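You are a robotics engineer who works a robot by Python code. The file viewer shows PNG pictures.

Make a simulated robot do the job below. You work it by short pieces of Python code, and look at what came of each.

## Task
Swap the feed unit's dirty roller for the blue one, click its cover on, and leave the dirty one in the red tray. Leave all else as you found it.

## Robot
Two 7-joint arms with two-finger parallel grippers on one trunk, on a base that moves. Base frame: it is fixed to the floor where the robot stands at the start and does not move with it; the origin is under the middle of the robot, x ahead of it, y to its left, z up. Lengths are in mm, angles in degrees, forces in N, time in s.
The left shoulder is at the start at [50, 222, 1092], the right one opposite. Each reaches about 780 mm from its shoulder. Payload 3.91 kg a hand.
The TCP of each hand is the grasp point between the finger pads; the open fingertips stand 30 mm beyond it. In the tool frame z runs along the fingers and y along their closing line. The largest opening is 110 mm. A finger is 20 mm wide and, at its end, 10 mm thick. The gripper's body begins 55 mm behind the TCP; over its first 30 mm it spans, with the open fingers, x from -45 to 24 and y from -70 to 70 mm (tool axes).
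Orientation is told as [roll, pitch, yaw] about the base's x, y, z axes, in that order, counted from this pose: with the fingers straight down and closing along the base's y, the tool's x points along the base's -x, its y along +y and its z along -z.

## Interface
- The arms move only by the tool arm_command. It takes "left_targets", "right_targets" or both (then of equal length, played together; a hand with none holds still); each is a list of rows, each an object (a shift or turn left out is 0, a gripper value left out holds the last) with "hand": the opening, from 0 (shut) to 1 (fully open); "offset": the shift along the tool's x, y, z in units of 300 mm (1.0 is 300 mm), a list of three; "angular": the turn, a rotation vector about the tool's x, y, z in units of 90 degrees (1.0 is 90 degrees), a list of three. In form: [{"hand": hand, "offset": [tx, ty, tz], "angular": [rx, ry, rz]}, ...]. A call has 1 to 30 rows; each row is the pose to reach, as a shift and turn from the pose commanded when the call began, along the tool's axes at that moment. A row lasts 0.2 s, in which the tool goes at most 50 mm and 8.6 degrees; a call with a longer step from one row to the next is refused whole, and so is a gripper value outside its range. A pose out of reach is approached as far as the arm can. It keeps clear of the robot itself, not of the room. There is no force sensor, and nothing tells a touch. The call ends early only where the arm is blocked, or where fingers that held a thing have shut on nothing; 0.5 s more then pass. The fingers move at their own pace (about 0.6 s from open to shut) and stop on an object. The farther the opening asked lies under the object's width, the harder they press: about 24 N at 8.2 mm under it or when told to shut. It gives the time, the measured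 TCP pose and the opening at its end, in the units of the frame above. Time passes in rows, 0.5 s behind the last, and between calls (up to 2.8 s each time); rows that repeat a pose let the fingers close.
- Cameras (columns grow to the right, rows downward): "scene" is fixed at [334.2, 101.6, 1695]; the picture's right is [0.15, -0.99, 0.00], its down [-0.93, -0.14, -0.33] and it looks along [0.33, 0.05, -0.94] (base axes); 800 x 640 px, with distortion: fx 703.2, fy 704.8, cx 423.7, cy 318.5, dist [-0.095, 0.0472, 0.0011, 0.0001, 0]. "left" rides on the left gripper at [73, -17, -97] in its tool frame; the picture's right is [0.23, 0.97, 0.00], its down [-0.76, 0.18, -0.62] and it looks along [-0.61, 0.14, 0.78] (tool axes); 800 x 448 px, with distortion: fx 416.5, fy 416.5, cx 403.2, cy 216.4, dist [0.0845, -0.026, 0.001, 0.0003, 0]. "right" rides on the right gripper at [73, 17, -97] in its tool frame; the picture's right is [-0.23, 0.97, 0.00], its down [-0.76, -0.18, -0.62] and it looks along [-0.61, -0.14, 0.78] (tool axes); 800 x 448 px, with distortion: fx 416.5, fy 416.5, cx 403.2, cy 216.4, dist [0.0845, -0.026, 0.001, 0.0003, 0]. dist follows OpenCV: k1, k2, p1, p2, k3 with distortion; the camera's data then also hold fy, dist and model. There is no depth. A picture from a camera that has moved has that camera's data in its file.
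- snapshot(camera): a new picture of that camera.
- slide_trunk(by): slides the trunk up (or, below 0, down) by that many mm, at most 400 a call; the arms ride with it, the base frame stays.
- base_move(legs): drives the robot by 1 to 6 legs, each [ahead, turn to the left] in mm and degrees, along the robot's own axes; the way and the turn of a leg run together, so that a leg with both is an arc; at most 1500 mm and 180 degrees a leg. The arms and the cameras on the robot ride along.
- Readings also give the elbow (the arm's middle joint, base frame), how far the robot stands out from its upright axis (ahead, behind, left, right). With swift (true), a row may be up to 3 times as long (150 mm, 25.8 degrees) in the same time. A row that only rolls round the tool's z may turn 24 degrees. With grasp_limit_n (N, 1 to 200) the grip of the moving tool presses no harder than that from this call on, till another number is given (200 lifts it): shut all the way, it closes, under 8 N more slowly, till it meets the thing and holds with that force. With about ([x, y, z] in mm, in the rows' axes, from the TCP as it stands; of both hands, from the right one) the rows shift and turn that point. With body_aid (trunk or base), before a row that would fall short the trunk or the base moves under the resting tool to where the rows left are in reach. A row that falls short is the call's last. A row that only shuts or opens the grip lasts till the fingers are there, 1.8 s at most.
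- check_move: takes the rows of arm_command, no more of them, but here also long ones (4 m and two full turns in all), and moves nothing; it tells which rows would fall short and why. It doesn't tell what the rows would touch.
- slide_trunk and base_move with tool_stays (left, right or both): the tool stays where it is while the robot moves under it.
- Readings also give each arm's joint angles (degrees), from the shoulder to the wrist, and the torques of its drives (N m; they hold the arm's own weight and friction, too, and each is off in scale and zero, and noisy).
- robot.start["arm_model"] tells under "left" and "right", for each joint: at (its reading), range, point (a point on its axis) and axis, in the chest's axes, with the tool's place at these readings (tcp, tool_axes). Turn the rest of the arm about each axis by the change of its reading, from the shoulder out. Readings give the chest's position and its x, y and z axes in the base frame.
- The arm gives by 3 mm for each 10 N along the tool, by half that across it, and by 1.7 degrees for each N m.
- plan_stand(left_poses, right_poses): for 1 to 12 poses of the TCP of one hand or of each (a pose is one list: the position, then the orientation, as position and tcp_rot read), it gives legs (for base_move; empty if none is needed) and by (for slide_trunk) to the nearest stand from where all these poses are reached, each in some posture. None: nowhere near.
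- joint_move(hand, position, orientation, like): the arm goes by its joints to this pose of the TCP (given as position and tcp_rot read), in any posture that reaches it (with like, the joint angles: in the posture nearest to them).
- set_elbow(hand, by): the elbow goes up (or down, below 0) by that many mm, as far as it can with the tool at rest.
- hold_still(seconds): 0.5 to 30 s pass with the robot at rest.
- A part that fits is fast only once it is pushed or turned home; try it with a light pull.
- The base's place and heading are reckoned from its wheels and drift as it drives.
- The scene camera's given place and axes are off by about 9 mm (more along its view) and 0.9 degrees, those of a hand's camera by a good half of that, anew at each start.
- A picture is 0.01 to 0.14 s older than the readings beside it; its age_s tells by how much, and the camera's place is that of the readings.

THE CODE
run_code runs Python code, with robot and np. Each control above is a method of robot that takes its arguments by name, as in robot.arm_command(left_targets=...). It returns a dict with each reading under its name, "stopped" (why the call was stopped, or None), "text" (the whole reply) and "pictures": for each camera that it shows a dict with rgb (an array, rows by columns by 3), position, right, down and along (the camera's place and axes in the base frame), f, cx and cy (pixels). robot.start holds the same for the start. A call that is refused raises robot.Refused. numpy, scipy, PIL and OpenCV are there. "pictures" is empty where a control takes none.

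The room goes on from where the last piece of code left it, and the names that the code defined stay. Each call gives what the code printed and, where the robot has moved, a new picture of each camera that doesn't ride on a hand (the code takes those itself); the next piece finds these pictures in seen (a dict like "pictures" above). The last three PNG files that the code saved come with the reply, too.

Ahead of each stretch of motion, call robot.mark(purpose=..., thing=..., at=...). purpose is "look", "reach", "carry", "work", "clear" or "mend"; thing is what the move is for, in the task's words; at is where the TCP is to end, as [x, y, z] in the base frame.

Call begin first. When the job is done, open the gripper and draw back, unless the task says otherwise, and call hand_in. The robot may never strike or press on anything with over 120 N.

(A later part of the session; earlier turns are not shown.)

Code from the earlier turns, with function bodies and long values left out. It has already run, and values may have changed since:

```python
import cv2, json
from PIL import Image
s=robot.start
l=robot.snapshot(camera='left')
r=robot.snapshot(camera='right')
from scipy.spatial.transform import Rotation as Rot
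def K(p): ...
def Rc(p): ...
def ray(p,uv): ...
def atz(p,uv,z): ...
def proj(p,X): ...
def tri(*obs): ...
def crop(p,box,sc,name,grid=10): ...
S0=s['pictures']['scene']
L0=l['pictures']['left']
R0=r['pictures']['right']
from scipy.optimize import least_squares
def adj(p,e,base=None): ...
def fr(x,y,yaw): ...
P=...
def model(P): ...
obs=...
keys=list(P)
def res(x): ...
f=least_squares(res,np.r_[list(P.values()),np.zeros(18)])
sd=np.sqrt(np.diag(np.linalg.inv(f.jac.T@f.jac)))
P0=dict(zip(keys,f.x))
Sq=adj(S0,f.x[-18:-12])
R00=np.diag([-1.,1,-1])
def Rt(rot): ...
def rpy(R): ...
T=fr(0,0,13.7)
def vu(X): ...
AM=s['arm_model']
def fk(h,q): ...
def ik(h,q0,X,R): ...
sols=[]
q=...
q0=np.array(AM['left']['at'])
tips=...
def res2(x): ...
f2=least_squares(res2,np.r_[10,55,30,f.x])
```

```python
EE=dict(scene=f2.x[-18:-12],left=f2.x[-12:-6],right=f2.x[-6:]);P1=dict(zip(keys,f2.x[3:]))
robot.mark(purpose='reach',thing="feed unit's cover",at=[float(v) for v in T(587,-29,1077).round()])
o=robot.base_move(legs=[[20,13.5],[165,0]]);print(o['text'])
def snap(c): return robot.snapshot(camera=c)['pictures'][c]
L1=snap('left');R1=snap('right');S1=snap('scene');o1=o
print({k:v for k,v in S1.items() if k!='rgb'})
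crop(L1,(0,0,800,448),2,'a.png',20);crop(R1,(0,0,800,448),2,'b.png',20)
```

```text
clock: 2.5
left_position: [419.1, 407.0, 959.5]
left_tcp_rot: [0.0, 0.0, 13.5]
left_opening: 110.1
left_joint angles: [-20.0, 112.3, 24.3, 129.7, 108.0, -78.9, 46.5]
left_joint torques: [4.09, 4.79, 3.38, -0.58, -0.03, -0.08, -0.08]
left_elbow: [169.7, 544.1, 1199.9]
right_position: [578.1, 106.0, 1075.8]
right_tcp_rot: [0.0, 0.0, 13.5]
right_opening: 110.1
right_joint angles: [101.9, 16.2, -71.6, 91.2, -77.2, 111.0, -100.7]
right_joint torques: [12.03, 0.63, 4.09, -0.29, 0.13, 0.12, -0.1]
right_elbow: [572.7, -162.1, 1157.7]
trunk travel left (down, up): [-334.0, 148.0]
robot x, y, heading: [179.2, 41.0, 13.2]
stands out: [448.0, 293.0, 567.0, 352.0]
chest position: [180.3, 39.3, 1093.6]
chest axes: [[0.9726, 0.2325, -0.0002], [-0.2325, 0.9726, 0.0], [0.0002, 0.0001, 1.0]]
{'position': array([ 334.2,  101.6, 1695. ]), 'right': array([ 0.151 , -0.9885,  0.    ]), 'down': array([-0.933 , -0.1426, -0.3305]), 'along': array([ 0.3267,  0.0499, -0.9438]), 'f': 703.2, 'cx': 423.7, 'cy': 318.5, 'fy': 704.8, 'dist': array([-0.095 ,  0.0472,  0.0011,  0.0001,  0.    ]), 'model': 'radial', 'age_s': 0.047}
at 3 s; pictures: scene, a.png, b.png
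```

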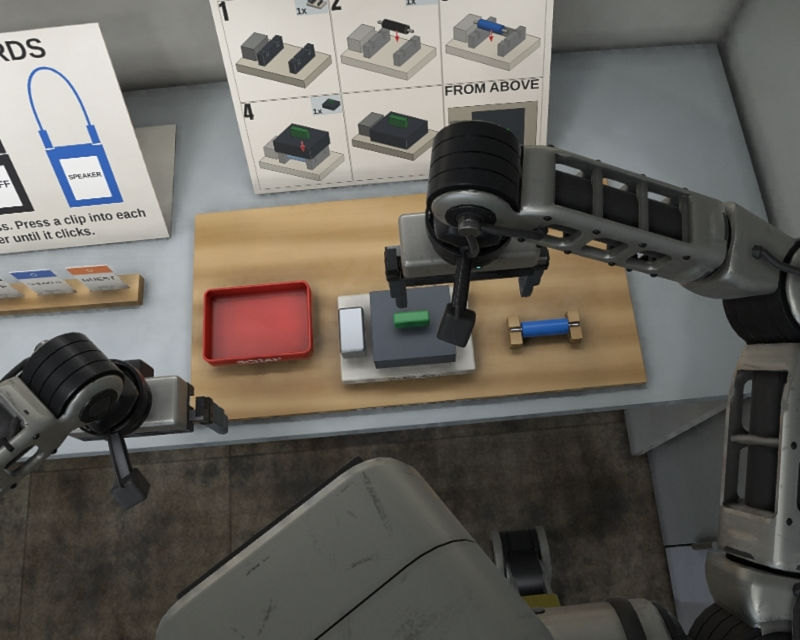

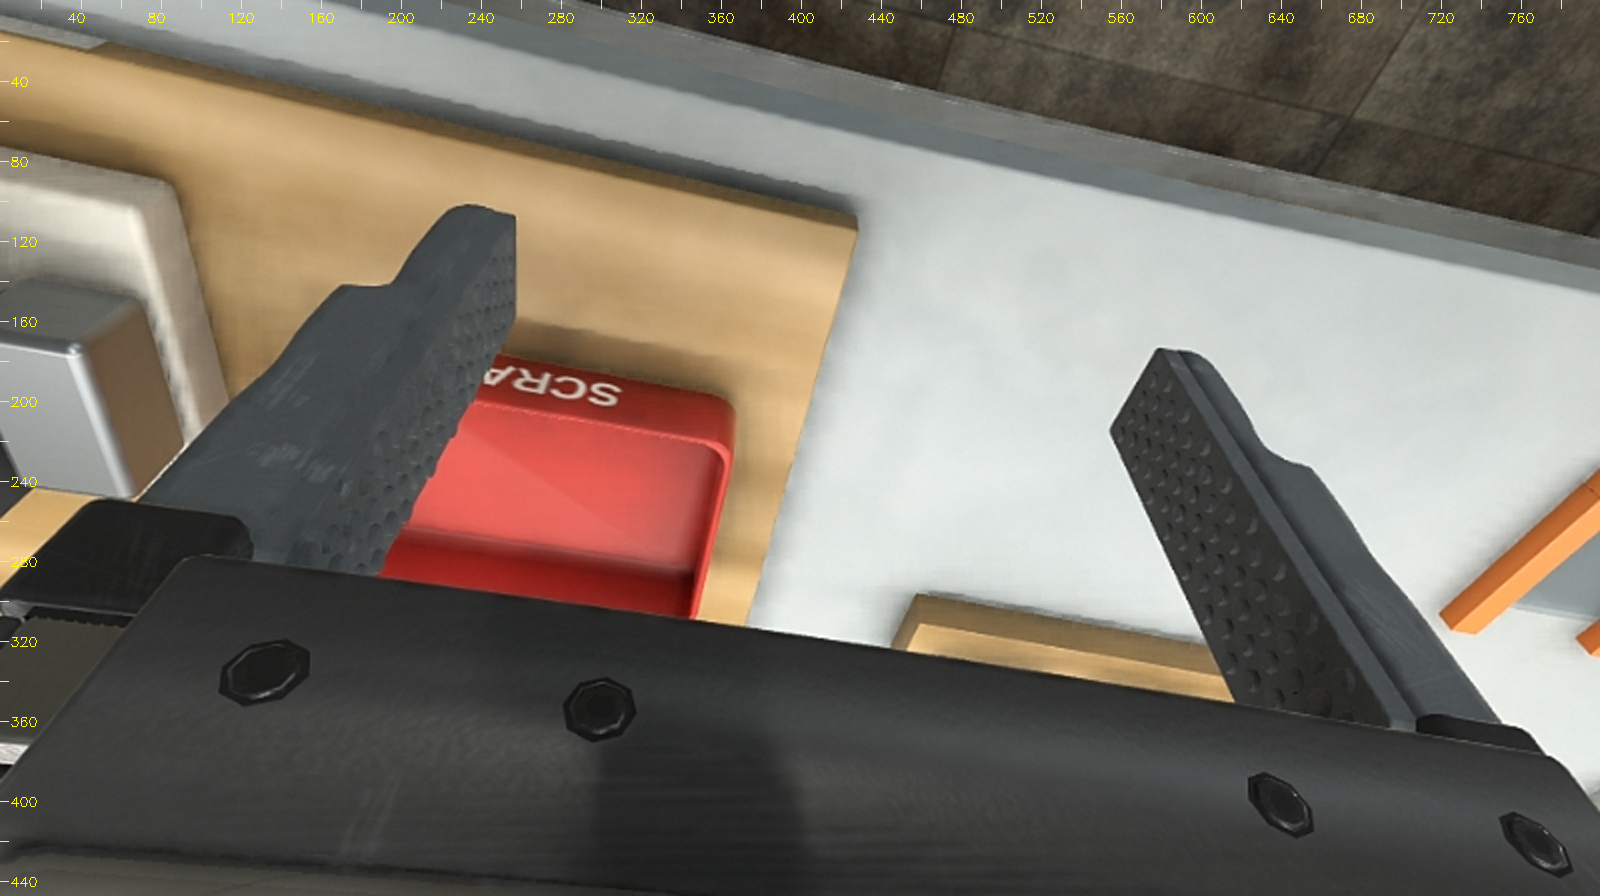

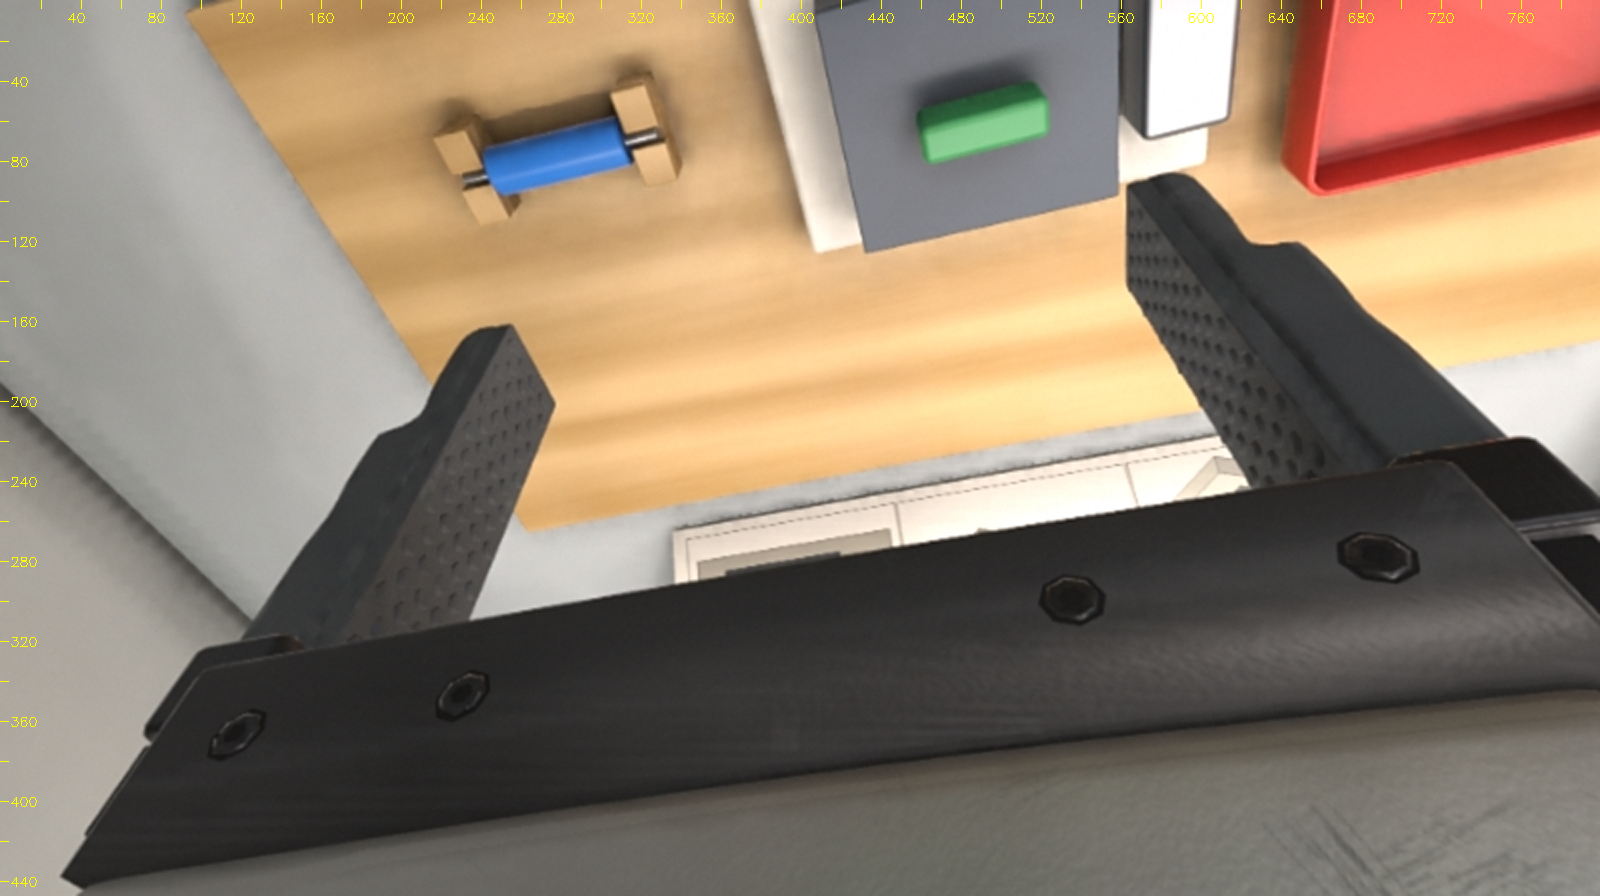

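```python
crop(R1,(370,0,690,140),5,'a.png');crop(R1,(80,0,360,130),5,'b.png');crop(S1,(325,265,595,395),6,'c.png')
```

```text
at 3 s; pictures: a.png, b.png, c.png
```

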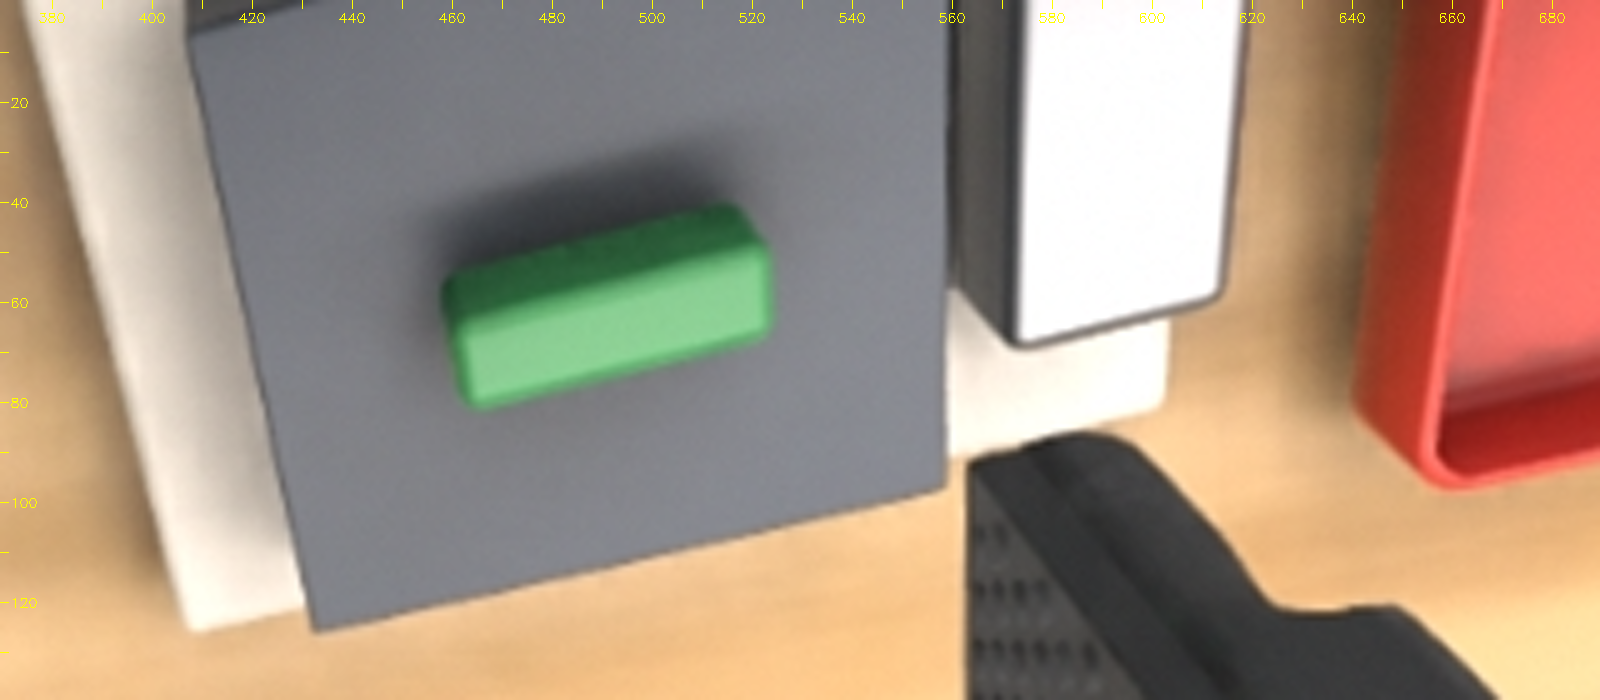

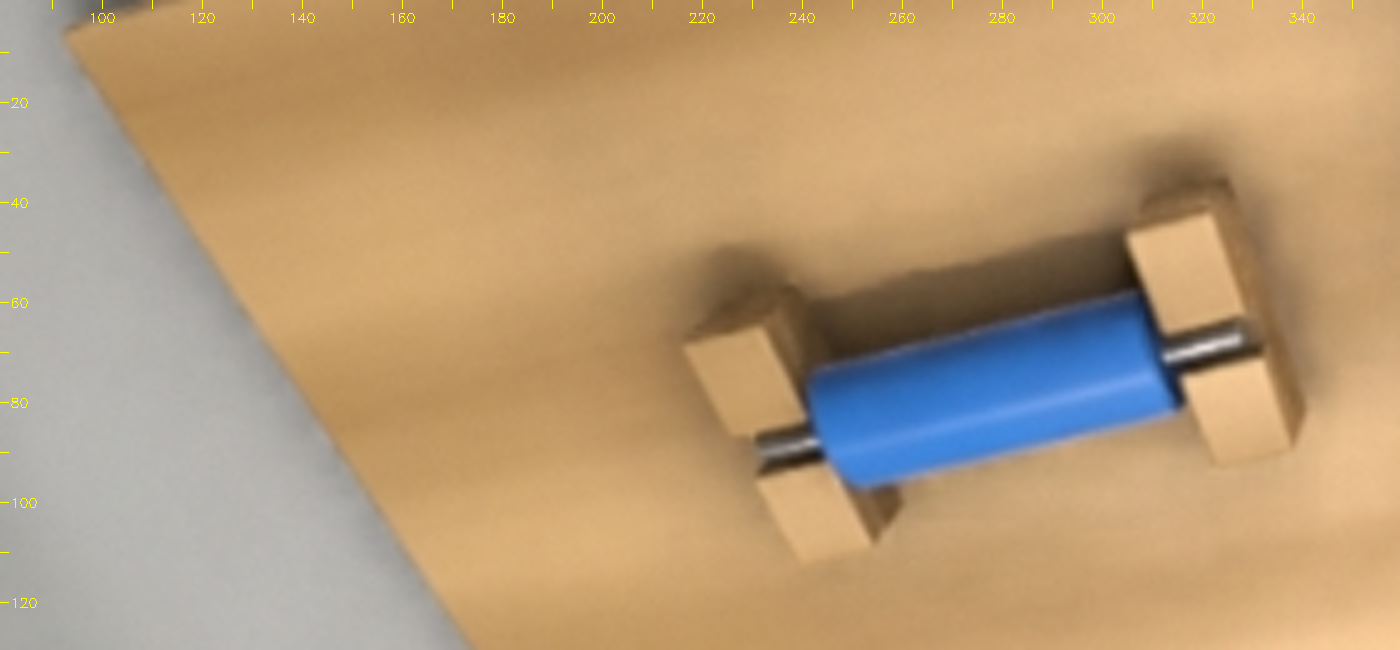

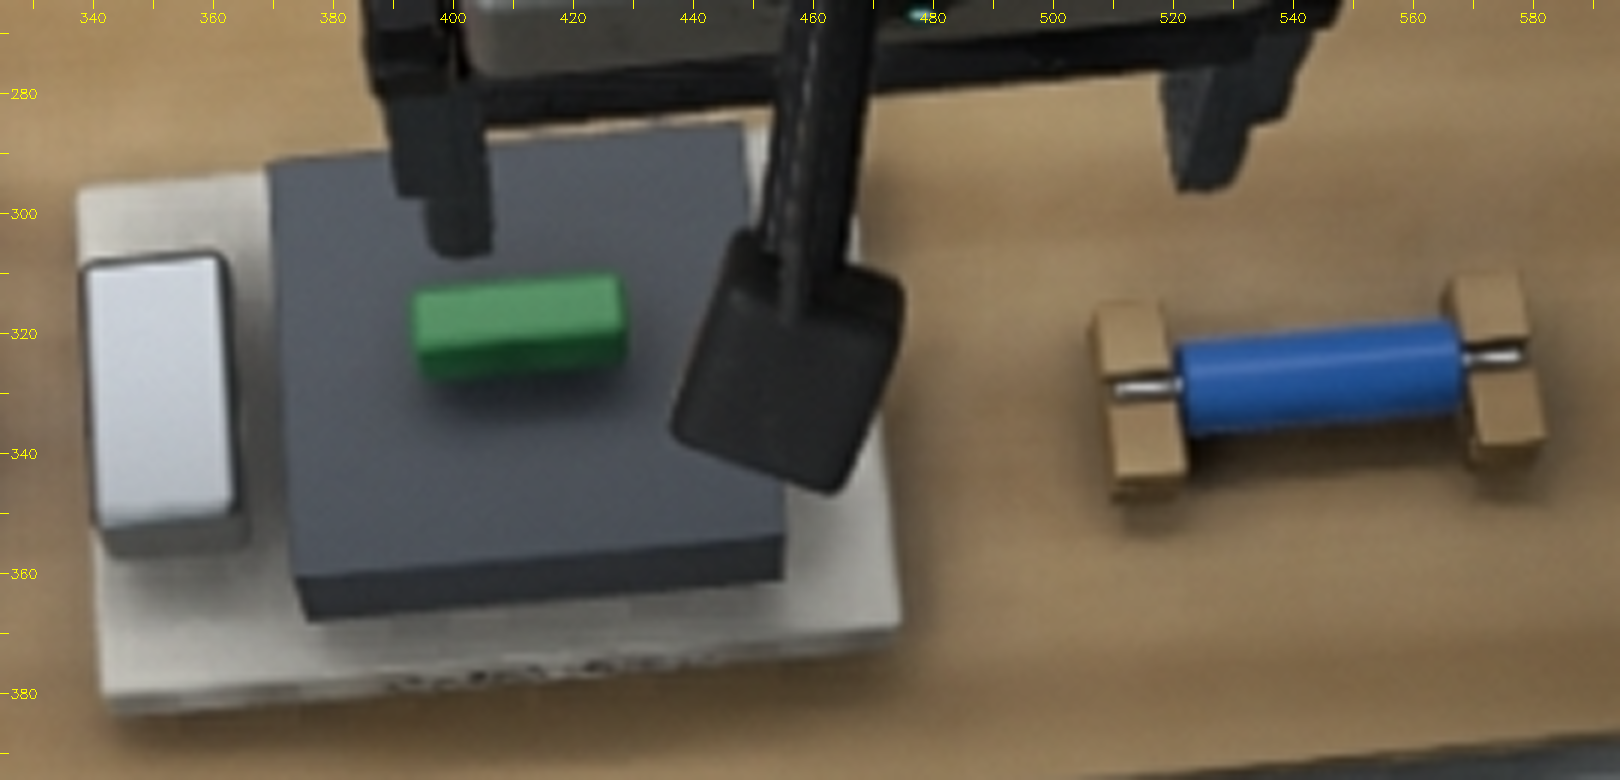

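```python
def px(x0,y0,sc): return lambda X,Y:(x0+X/sc-.5,y0+Y/sc-.5)
PP=dict(P1);PP.update(hz=882,hl=21,hw=6.5)
def model(P):
    B=fr(P['bx'],P['by'],P['byaw']);U=fr(P['ux'],P['uy'],P['uyaw']);Q=fr(P['rx'],P['ry'],P['ryaw']);M={}
    for a,sv in(('n',-1),('f',1)):
        for b,su in(('l',1),('r',-1)):
            M['b'+a+b]=B(sv*P['bw'],su*P['bl'],P['bz'])
            M['u'+a+b]=U(sv*P['uw'],P['ul'] if su>0 else P['ur'],P['uz'])
            M['ub'+a+b]=U(sv*P['uw'],P['ul'] if su>0 else P['ur'],P['bz'])
            M['c'+a+b]=U(sv*P['cw'],su*P['cl'],P['cz'])
            M['h'+a+b]=U(sv*P['hw'],su*P['hl'],P['hz'])
            M['hb'+a+b]=U(sv*P['hw'],su*P['hl'],P['cz'])
    M['rl']=Q(0,P['rl'],P['rz']);M['rr']=Q(0,-P['rl'],P['rz'])
    for k in P:
        if k.endswith('.x'): n=k[:-2];M[n]=np.array([P[n+'.x'],P[n+'.y'],P[n+'.z']])
    M.update(FIX);return M
Xr=np.array(o1['right_position']);Rr=Rt(o1['right_tcp_rot'])
FIX=dict(tipA=Xr+Rr@[9.6,55,30],tipB=Xr+Rr@[9.6,-55,30])
a=px(370,0,5);b=px(80,0,5);c=px(325,265,6);d=px(0,0,2)
OBS=[('scene',S0,dict(obs[0][2],hfl=c(412,288),hfr=c(622,273),hnl=c(415,352),hnr=c(627,335),hbnl=c(420,383),hbnr=c(627,364),tipA=c(494,256),tipB=c(1177,193)),0),
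('right',R0,obs[1][2],1),('left',L0,obs[2][2],1),
('right',R1,dict(cnr=a(187,38),cfr=a(313,633),cfl=a(948,487),ufr=a(190,634),ufl=a(1165,405),hfr=a(466,412),hfl=a(775,333),hnr=a(449,323),hnl=a(771,238),hbnr=a(440,277),hbnl=a(736,197),bnr=b(62,35),rl=b(1245,338),rr=b(757,455),bfr=d(527,531)),0),
('left',L1,dict(bnl=d(859,230),ubnl=d(174,182)),0)]
def BA(show=True):
    global PP,EE,FIT,POSE_E
    ks=list(PP);n=len(ks)
    def r_(x):
        Pp=dict(zip(ks,x[:n]));E=dict(scene=x[n:n+6],left=x[n+6:n+12],right=x[n+12:n+18]);w,g,zt=x[n+18:n+21];bs=x[n+21:n+24];pe=x[n+24:].reshape(-1,6)
        M=model(Pp);o=[]
        for (c,p,d,pre),e in zip(OBS,pe):
            q=adj(p,E[c]+e,bs if pre else None);o+=list((proj(q,[M[k] for k in d])-np.array(list(d.values()))).ravel()/(0.5 if c=='scene' else 0.8))
        for h,pp in(('left',L0),('right',R0)):
            X=np.array(s[h+'_position']);R=Rt(s[h+'_tcp_rot'])
            o+=list((proj(adj(pp,E[h]),[X+R@[a,b,zt] for b in(-g,g) for a in(w,-w)])-tips[h]).ravel()/0.8)
        o+=list(E['scene']/[6,6,8,.6,.6,.6])+list(E['left']/[3,3,4,.3,.3,.3])+list(E['right']/[3,3,4,.3,.3,.3])+[(w-10),(g-55)/.4,(zt-30)/.4]+list(bs/[3,3,.4])+list((pe/[.5,.5,.5,.07,.07,.07]).ravel())
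        return np.array(o)
    f=least_squares(r_,np.r_[list(PP.values()),EE['scene'],EE['left'],EE['right'],10,55,30,np.zeros(3+6*len(OBS))],loss='soft_l1',f_scale=2)
    sd=np.sqrt(np.diag(np.linalg.pinv(f.jac.T@f.jac)));x=f.x;FIT=f
    PP=dict(zip(ks,x[:n]));EE=dict(scene=x[n:n+6],left=x[n+6:n+12],right=x[n+12:n+18]);POSE_E=x[n+24:].reshape(-1,6)
    if show:
        print(' | '.join(f'{k} {v:.1f}±{e:.1f}' for k,v,e in zip(ks,x,sd) if '.' not in k));print({k:v.round(2).tolist() for k,v in EE.items()},x[n+18:n+24].round(2),'cost',round(f.cost,1))
        i=0
        for j,(c,p,d,pre) in enumerate(OBS):
            for k in d:
                if np.hypot(*f.fun[i:i+2])>2.5: print('big',j,c,k,f.fun[i:i+2].round(1))
                i+=2
BA()
```

```text
bx 659.6±1.4 | by 180.9±0.8 | byaw 13.5±0.1 | bz 809.6±2.0 | bl 294.0±1.1 | bw 148.8±0.7 | ux 602.0±1.0 | uy 166.9±0.5 | uyaw 13.5±0.2 | uz 828.6±2.1 | ul 94.3±0.4 | ur -73.8±0.5 | uw 56.9±0.4 | cz 863.4±2.0 | cl 50.1±0.3 | cw 45.4±0.3 | rx 631.9±1.4 | ry -0.4±1.0 | ryaw 13.4±0.4 | rz 829.0±2.5 | rl 44.1±0.4 | hz 883.6±2.1 | hl 21.5±0.2 | hw 6.5±0.2
{'scene': [4.75, 9.53, 5.21, -0.12, -0.9, 0.42], 'left': [-4.34, -2.51, -0.41, 0.38, -0.37, 0.28], 'right': [-0.25, 2.62, -8.02, -0.01, -0.29, 0.38]} [ 9.62 54.94 30.15  0.75 -0.6   0.08] cost 29.5
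at 3 s; pictures: none, as the robot has not moved
```

```python
YAW=13.5;T=fr(0,0,YAW)
def vu(X):
    c,s_=np.cos(np.radians(YAW)),np.sin(np.radians(YAW)); return np.array([c*X[0]+s_*X[1],-s_*X[0]+c*X[1],X[2]]).round(1)
CMD={h:dict(X=np.array(o1[h+'_position'],float),R=Rt(o1[h+'_tcp_rot']),g=110.) for h in('left','right')}
def poly(pts,rad):
    # polyline with rounded corners, densely sampled
    pts=[np.array(p,float) for p in pts];out=[pts[0]]
    for i in range(1,len(pts)-1):
        a,b,c=pts[i-1:i+2];la,lc=np.linalg.norm(a-b),np.linalg.norm(c-b)
        ra=min(rad,la*(0.9 if i==1 else .5));rc=min(rad,lc*(0.9 if i==len(pts)-2 else .5))
        p,q=b+(a-b)*ra/la,b+(c-b)*rc/lc
        out+=[(1-t)**2*p+2*t*(1-t)*b+t*t*q for t in np.linspace(0,1,15)]
    out=np.array(out+[pts[-1]]);sl=np.r_[0,np.cumsum(np.linalg.norm(np.diff(out,axis=0),axis=1))]
    return out,sl
def path(h,way,n,rot=None,g=None,rad=40,gspan=(0,.7)):
    c=CMD[h];out,sl=poly([c['X']]+list(way),rad);R1_=c['R'] if rot is None else Rt(rot)
    rv=Rot.from_matrix(c['R'].T@R1_).as_rotvec();ps=[]
    for i in range(1,n+1):
        t=i/n;a=.25
        e=t*t/(2*a*(1-a)) if t<a else (1-(1-t)**2/(2*a*(1-a)) if t>1-a else (t-a/2)/(1-a))
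        X=np.array([np.interp(e*sl[-1],sl,out[:,k]) for k in range(3)]) if sl[-1]>1e-6 else out[-1]
        gg=c['g'] if (g is None or t<=gspan[0]) else g
        ps.append((X,c['R']@Rot.from_rotvec(rv*e).as_matrix(),gg))
    return ps
def rows(h,ps):
    c=CMD[h]
    return [dict(hand=float(g/110),offset=[float(v) for v in c['R'].T@(X-c['X'])/300],angular=[float(v) for v in Rot.from_matrix(c['R'].T@R).as_rotvec(degrees=True)/90]) for X,R,g in ps]
def rep(o,hs):
    print('stopped:',o['stopped'],'t',o['clock'],'chest',o['chest position'])
    for h in hs: print(h,'vu',vu(o[h+'_position']),'cmd',vu(CMD[h]['X']),'rot',o[h+'_tcp_rot'],'open',o[h+'_opening'],'\n  q',o[h+'_joint angles'],'tq',o[h+'_joint torques'],'elbow',vu(o[h+'_elbow']))
def go(check=False,**kw):
    P_={h:kw.pop(h) for h in('left','right') if h in kw};A={h+'_targets':rows(h,ps) for h,ps in P_.items()}
    if check: print(robot.check_move(**A)['text']);return
    o=robot.arm_command(**A,**kw)
    for h,ps in P_.items(): CMD[h]=dict(X=ps[-1][0],R=ps[-1][1],g=ps[-1][2])
    rep(o,P_)
    if o['stopped']: print(o['text'])
    return o
def mark(p,t,X): robot.mark(purpose=p,thing=t,at=[round(float(v),1) for v in X])
GY=[0,0,YAW-90]
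Xh=np.array([602.,166.9,945])
ps=path('right',[Xh+[0,0,40],Xh],15,rot=GY,g=36,gspan=(.3,1))
go(check=True,right=ps)
mark('reach',"feed unit's cover",[602,166.9,897])
o2=go(right=ps)
R2=snap('right');print(o2['pictures'].keys())
crop(R2,(0,0,800,448),2,'a.png',20)
```

```text
every row is in reach
stopped: None t 6.0 chest [180.7, 39.9, 1091.0]
right vu [625.   20.5 945.6] cmd [624.3  21.8 945. ] rot [0.1, 0.1, -76.7] open 35.6 
  q [102.5, 8.4, -98.0, 83.7, -77.2, 85.3, -15.9] tq [13.3, 0.25, 4.74, -1.0, 0.2, 0.18, -0.13] elbow [ 525.4 -249.1 1154.5]
dict_keys([])
at 6 s; pictures: scene, a.png
```

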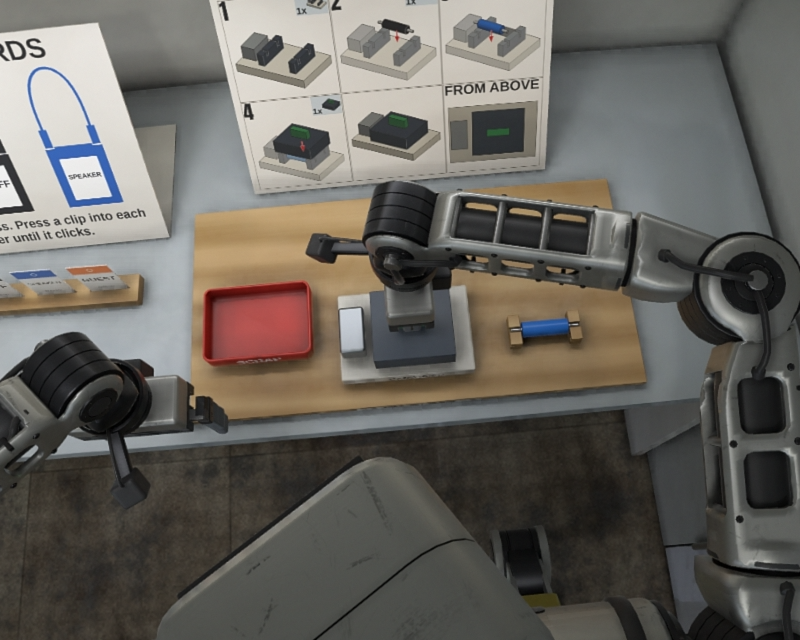

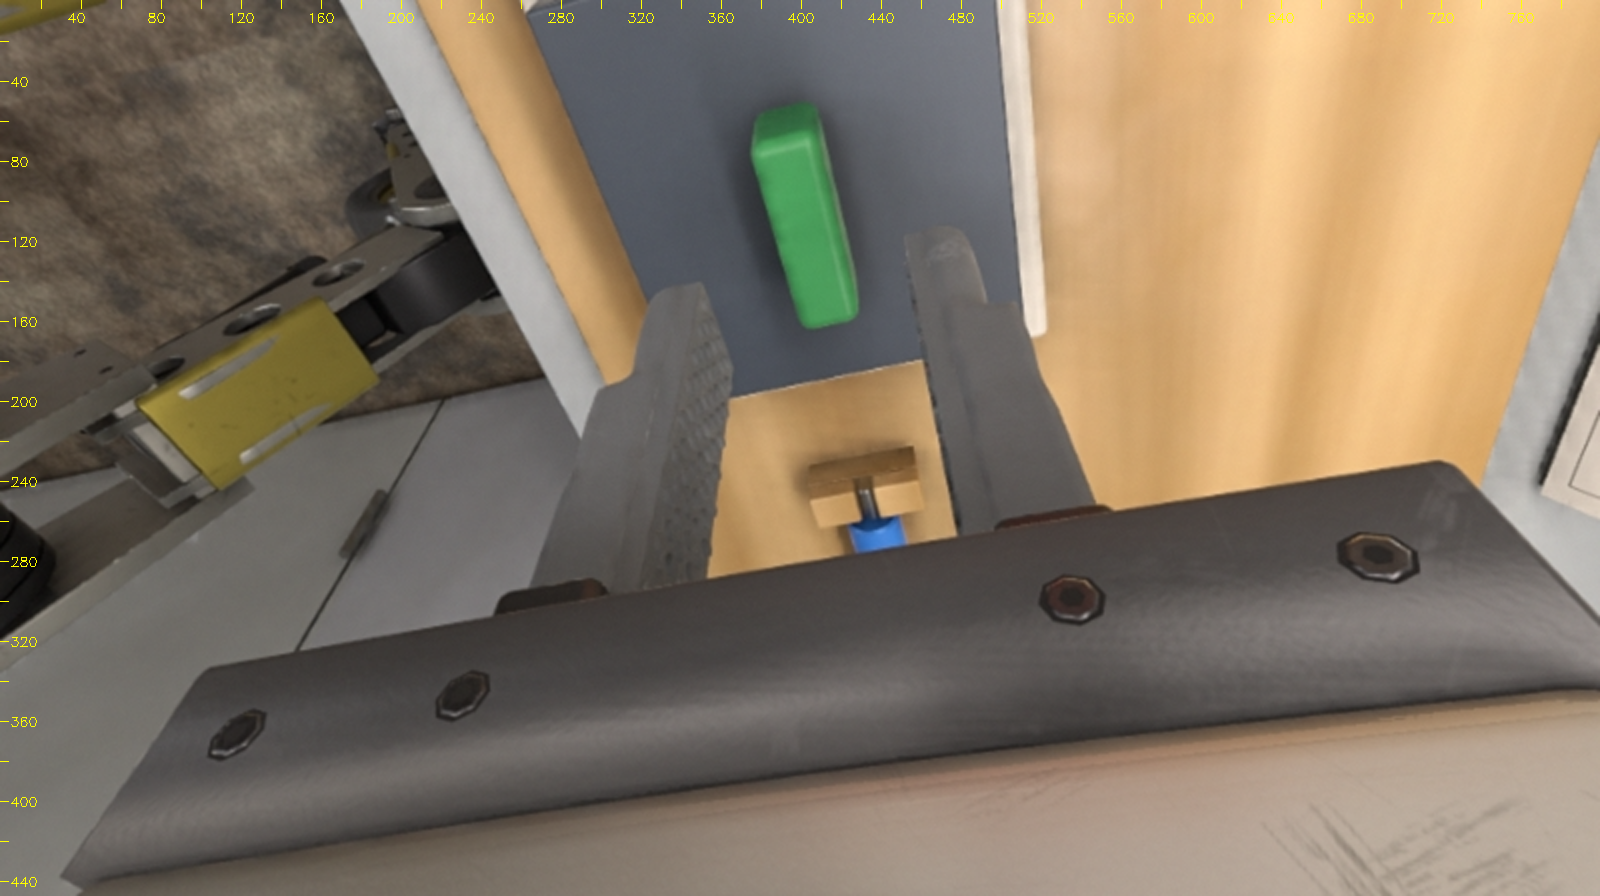

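```python
def overlay(p,cam,box,sc,name,pts=None,lines=None):
    a=crop(p,box,sc,None);q=adj(p,EE[cam]);M=model(PP) if pts is None else pts
    tp=lambda uv:(int(round((uv[0]-box[0]+.5)*sc)),int(round((uv[1]-box[1]+.5)*sc)))
    for k,X in M.items():
        if (X-q['position'])@q['along']<30: continue
        uv=proj(q,X)[0]
        if box[0]<uv[0]<box[2] and box[1]<uv[1]<box[3]:
            cv2.circle(a,tp(uv),3,(255,0,0),-1);cv2.putText(a,k,tp(uv),0,.5,(255,0,255),1)
    for ln in lines or []:
        cv2.polylines(a,[np.array([tp(uv) for uv in proj(q,ln)],np.int32)],False,(255,0,0),1,cv2.LINE_AA)
    if name: Image.fromarray(a).save(name)
    return a
overlay(R2,'right',(250,0,550,200),5,'a.png')
```

```text
at 6 s; pictures: a.png
```

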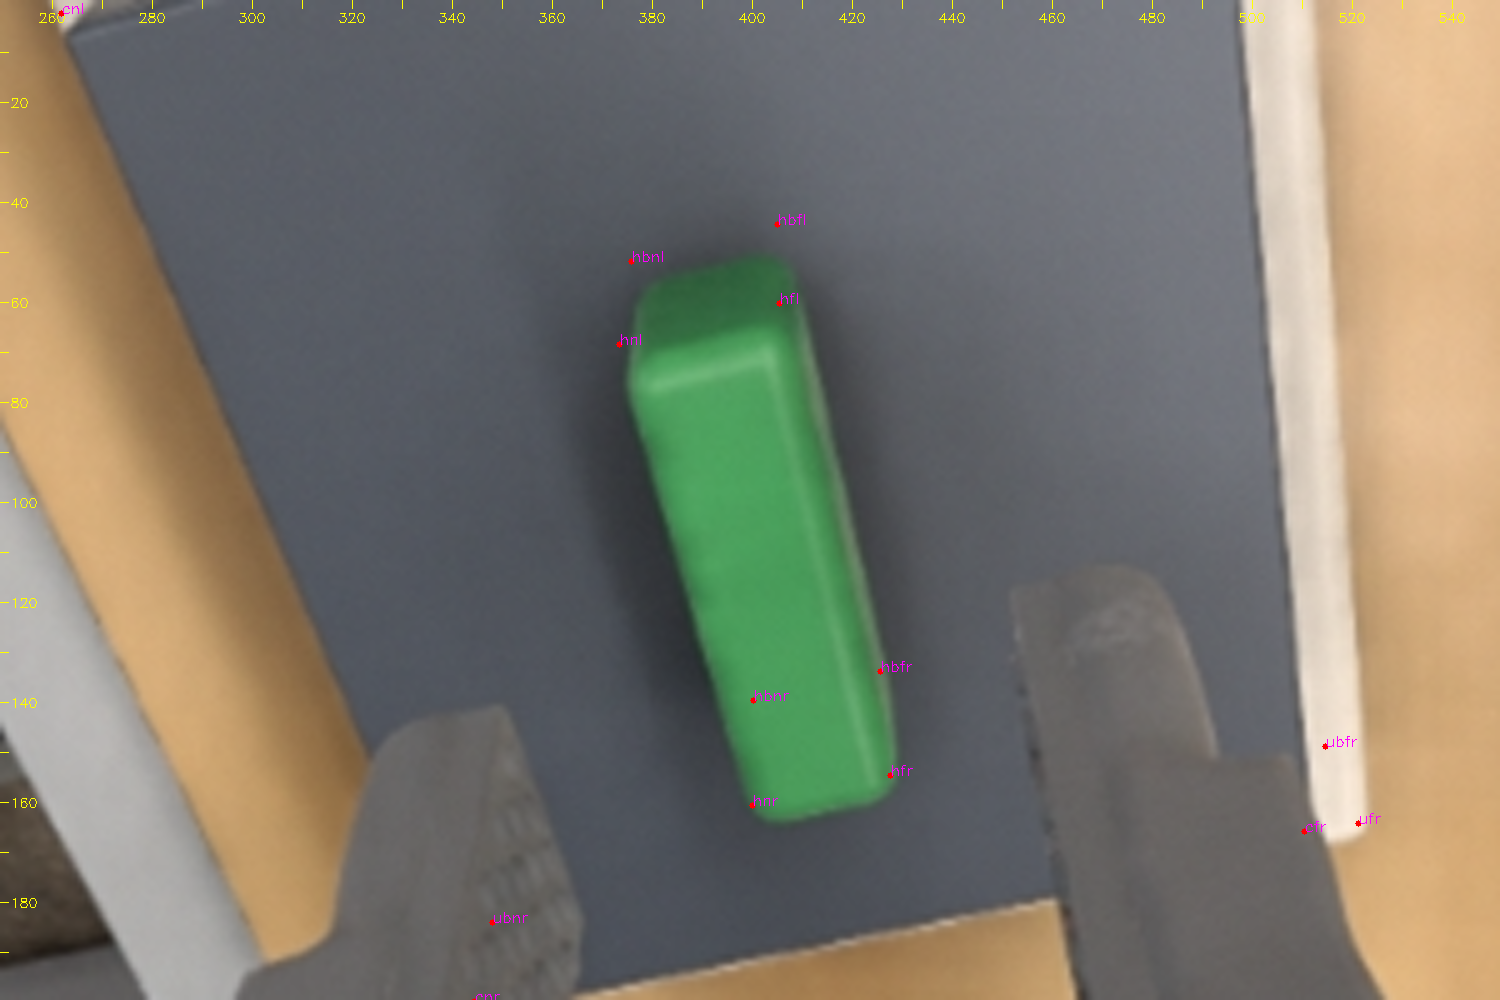

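```python
a=px(250,0,5)
OBS.append(('right',R2,dict(cnl=a(66,37),hnl=a(624,362),hfl=a(795,322),hnr=a(757,828),hfr=a(898,796),ufr=a(1368,835),rl=d(864,484)),0))
BA()
Xc=np.array([PP['ux'],PP['uy'],PP['cz']+33.5]);print(Xc,vu(Xc))
assert np.linalg.norm(Xc-[602,166.9,897])<4
mark('reach',"feed unit's cover",Xc)
ps=path('right',[Xc],6);ps+=[(Xc,ps[-1][1],0)]*2
o3=go(right=ps)
R3=snap('right');L3=snap('left')
overlay(R3,'right',(0,0,800,448),2,'a.png')
```

```text
bx 660.1±0.9 | by 180.7±0.7 | byaw 13.5±0.1 | bz 810.3±1.4 | bl 293.7±0.9 | bw 148.8±0.6 | ux 602.1±0.5 | uy 166.5±0.4 | uyaw 13.6±0.2 | uz 830.1±1.4 | ul 94.2±0.4 | ur -73.7±0.4 | uw 56.9±0.3 | cz 864.9±1.2 | cl 49.9±0.2 | cw 45.4±0.3 | rx 633.1±0.8 | ry -0.7±0.8 | ryaw 13.6±0.4 | rz 827.3±1.7 | rl 44.5±0.3 | hz 885.3±1.1 | hl 21.6±0.1 | hw 6.6±0.1
{'scene': [4.54, 10.92, 5.33, -0.0, -0.86, 0.4], 'left': [-3.96, -2.66, -0.72, 0.31, -0.5, 0.26], 'right': [-0.41, 2.26, -8.36, -0.15, -0.25, 0.41]} [ 9.650e+00  5.504e+01  3.020e+01  6.200e-01 -2.000e-02  0.000e+00] cost 39.9
[602.1287397  166.52946192 898.44116022] [624.4  21.4 898.4]
stopped: None t 8.2 chest [180.5, 39.9, 1091.0]
right vu [624.5  22.3 899.2] cmd [624.4  21.4 898.4] rot [-0.2, 0.1, -76.5] open 12.8 
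  q [98.1, 8.1, -100.9, 84.2, -80.9, 81.1, -15.3] tq [13.17, 1.0, 4.52, -1.1, -0.32, -0.09, -0.11] elbow [ 531.3 -248.2 1132.8]
at 8 s; pictures: scene, a.png
```

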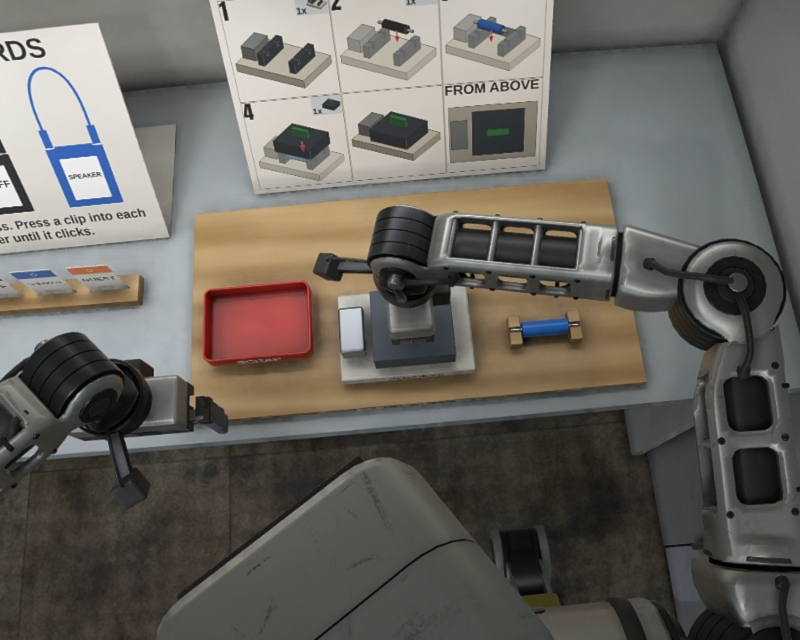

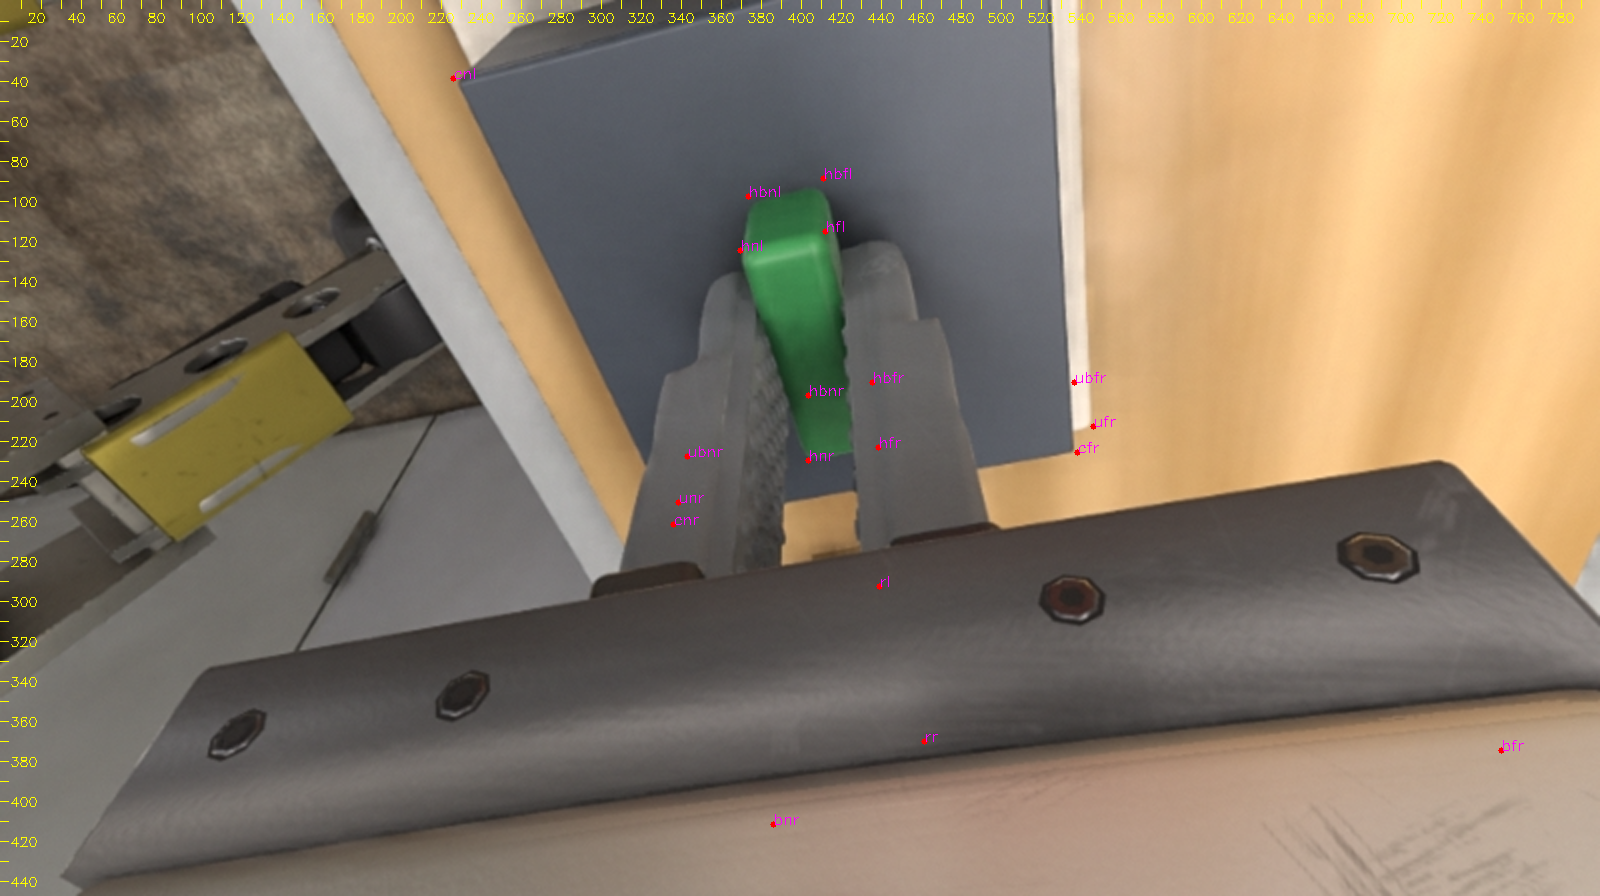

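```python
mark('work',"feed unit's cover",Xc+[0,0,18])
o4=go(right=path('right',[Xc+[0,0,18]],6))
R4=snap('right');L4=snap('left')
crop(R4,(0,0,800,448),2,'a.png',20)
Image.fromarray(np.hstack([crop(L3,(0,50,150,300),3,None),crop(L4,(0,50,150,300),3,None)])).save('b.png')
```

```text
stopped: None t 9.7 chest [180.7, 39.9, 1091.0]
right vu [625.1  20.7 917.4] cmd [624.4  21.4 916.4] rot [-0.1, 0.1, -76.6] open 12.8 
  q [99.7, 8.3, -99.6, 84.2, -79.6, 82.8, -15.5] tq [13.4, 0.53, 4.65, -0.58, 0.09, 0.12, -0.08] elbow [ 526.3 -248.5 1137.1]
at 10 s; pictures: scene, a.png, b.png
```

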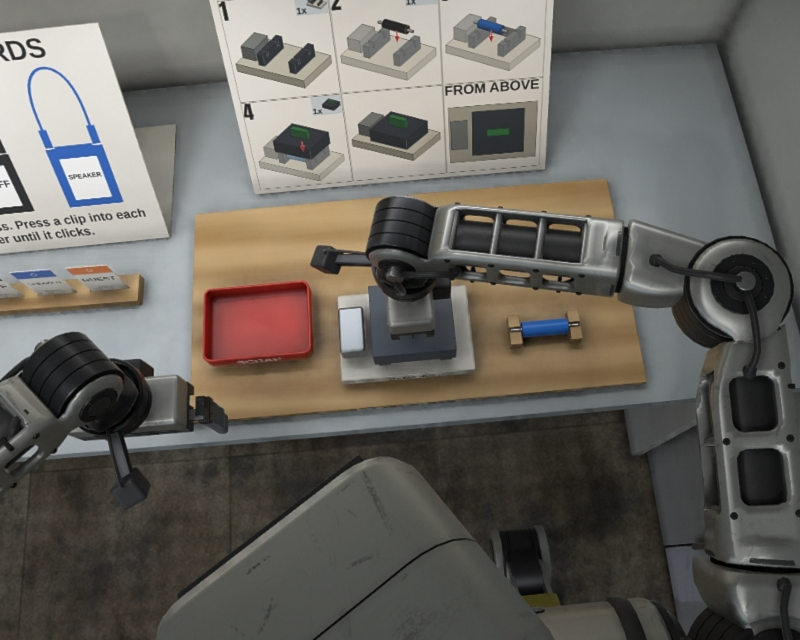

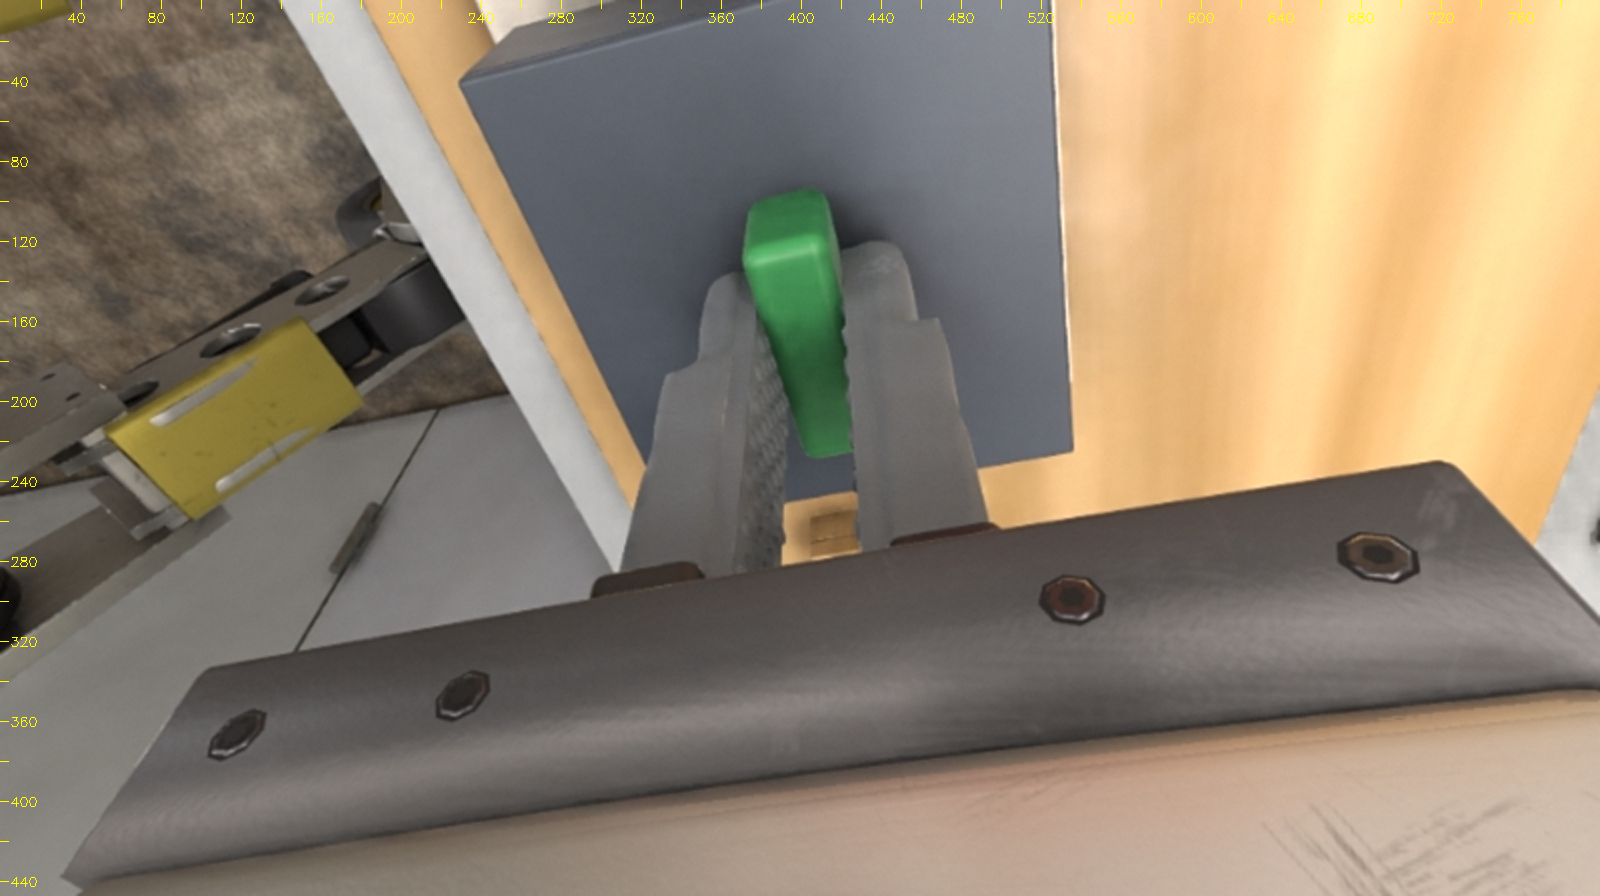

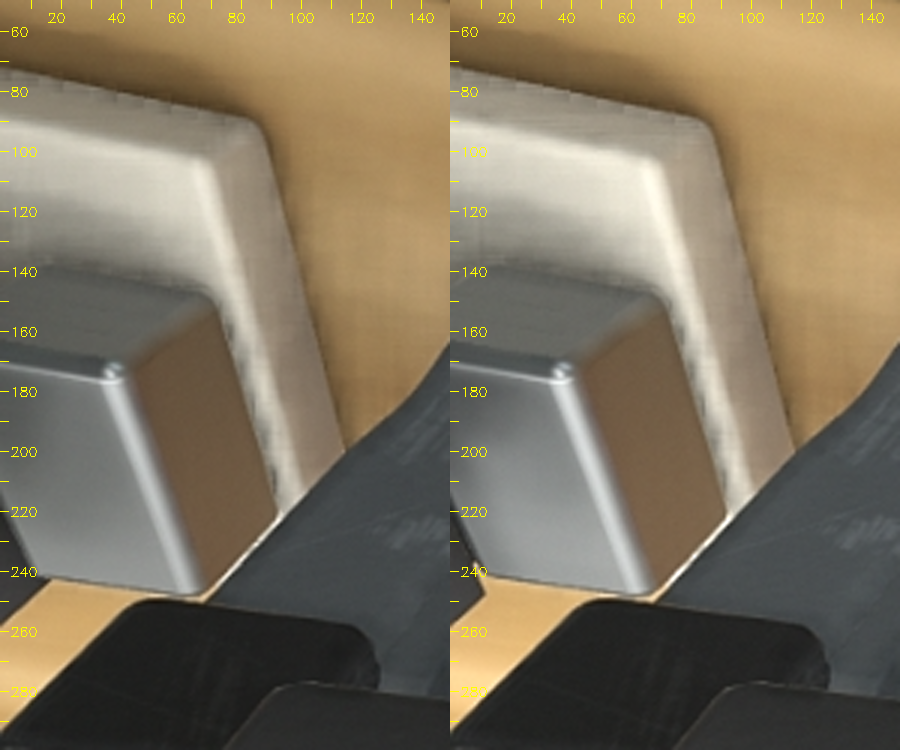

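```python
Xpark=T(750,-268,968)
ps=path('right',[np.r_[Xc[:2],975],Xpark],13,rad=30)
go(check=True,right=ps)
mark('carry',"feed unit's cover",Xpark)
o5=go(right=ps)
S5=snap('scene');R5=snap('right')
crop(S5,(325,265,495,395),8,'a.png');crop(R5,(0,0,800,448),1,'b.png',40)
```

```text
every row is in reach
stopped: None t 13.0 chest [181.0, 38.7, 1093.3]
right vu [ 750.6 -269.7  968.6] cmd [ 750. -268.  968.] rot [-0.1, 0.1, -76.6] open 12.8 
  q [101.6, 35.3, -98.5, 62.7, -80.8, 92.8, -63.1] tq [14.66, -1.48, 3.94, -0.07, 0.19, 0.1, -0.05] elbow [ 482.1 -383.2 1142.6]
at 13 s; pictures: scene, a.png, b.png
```

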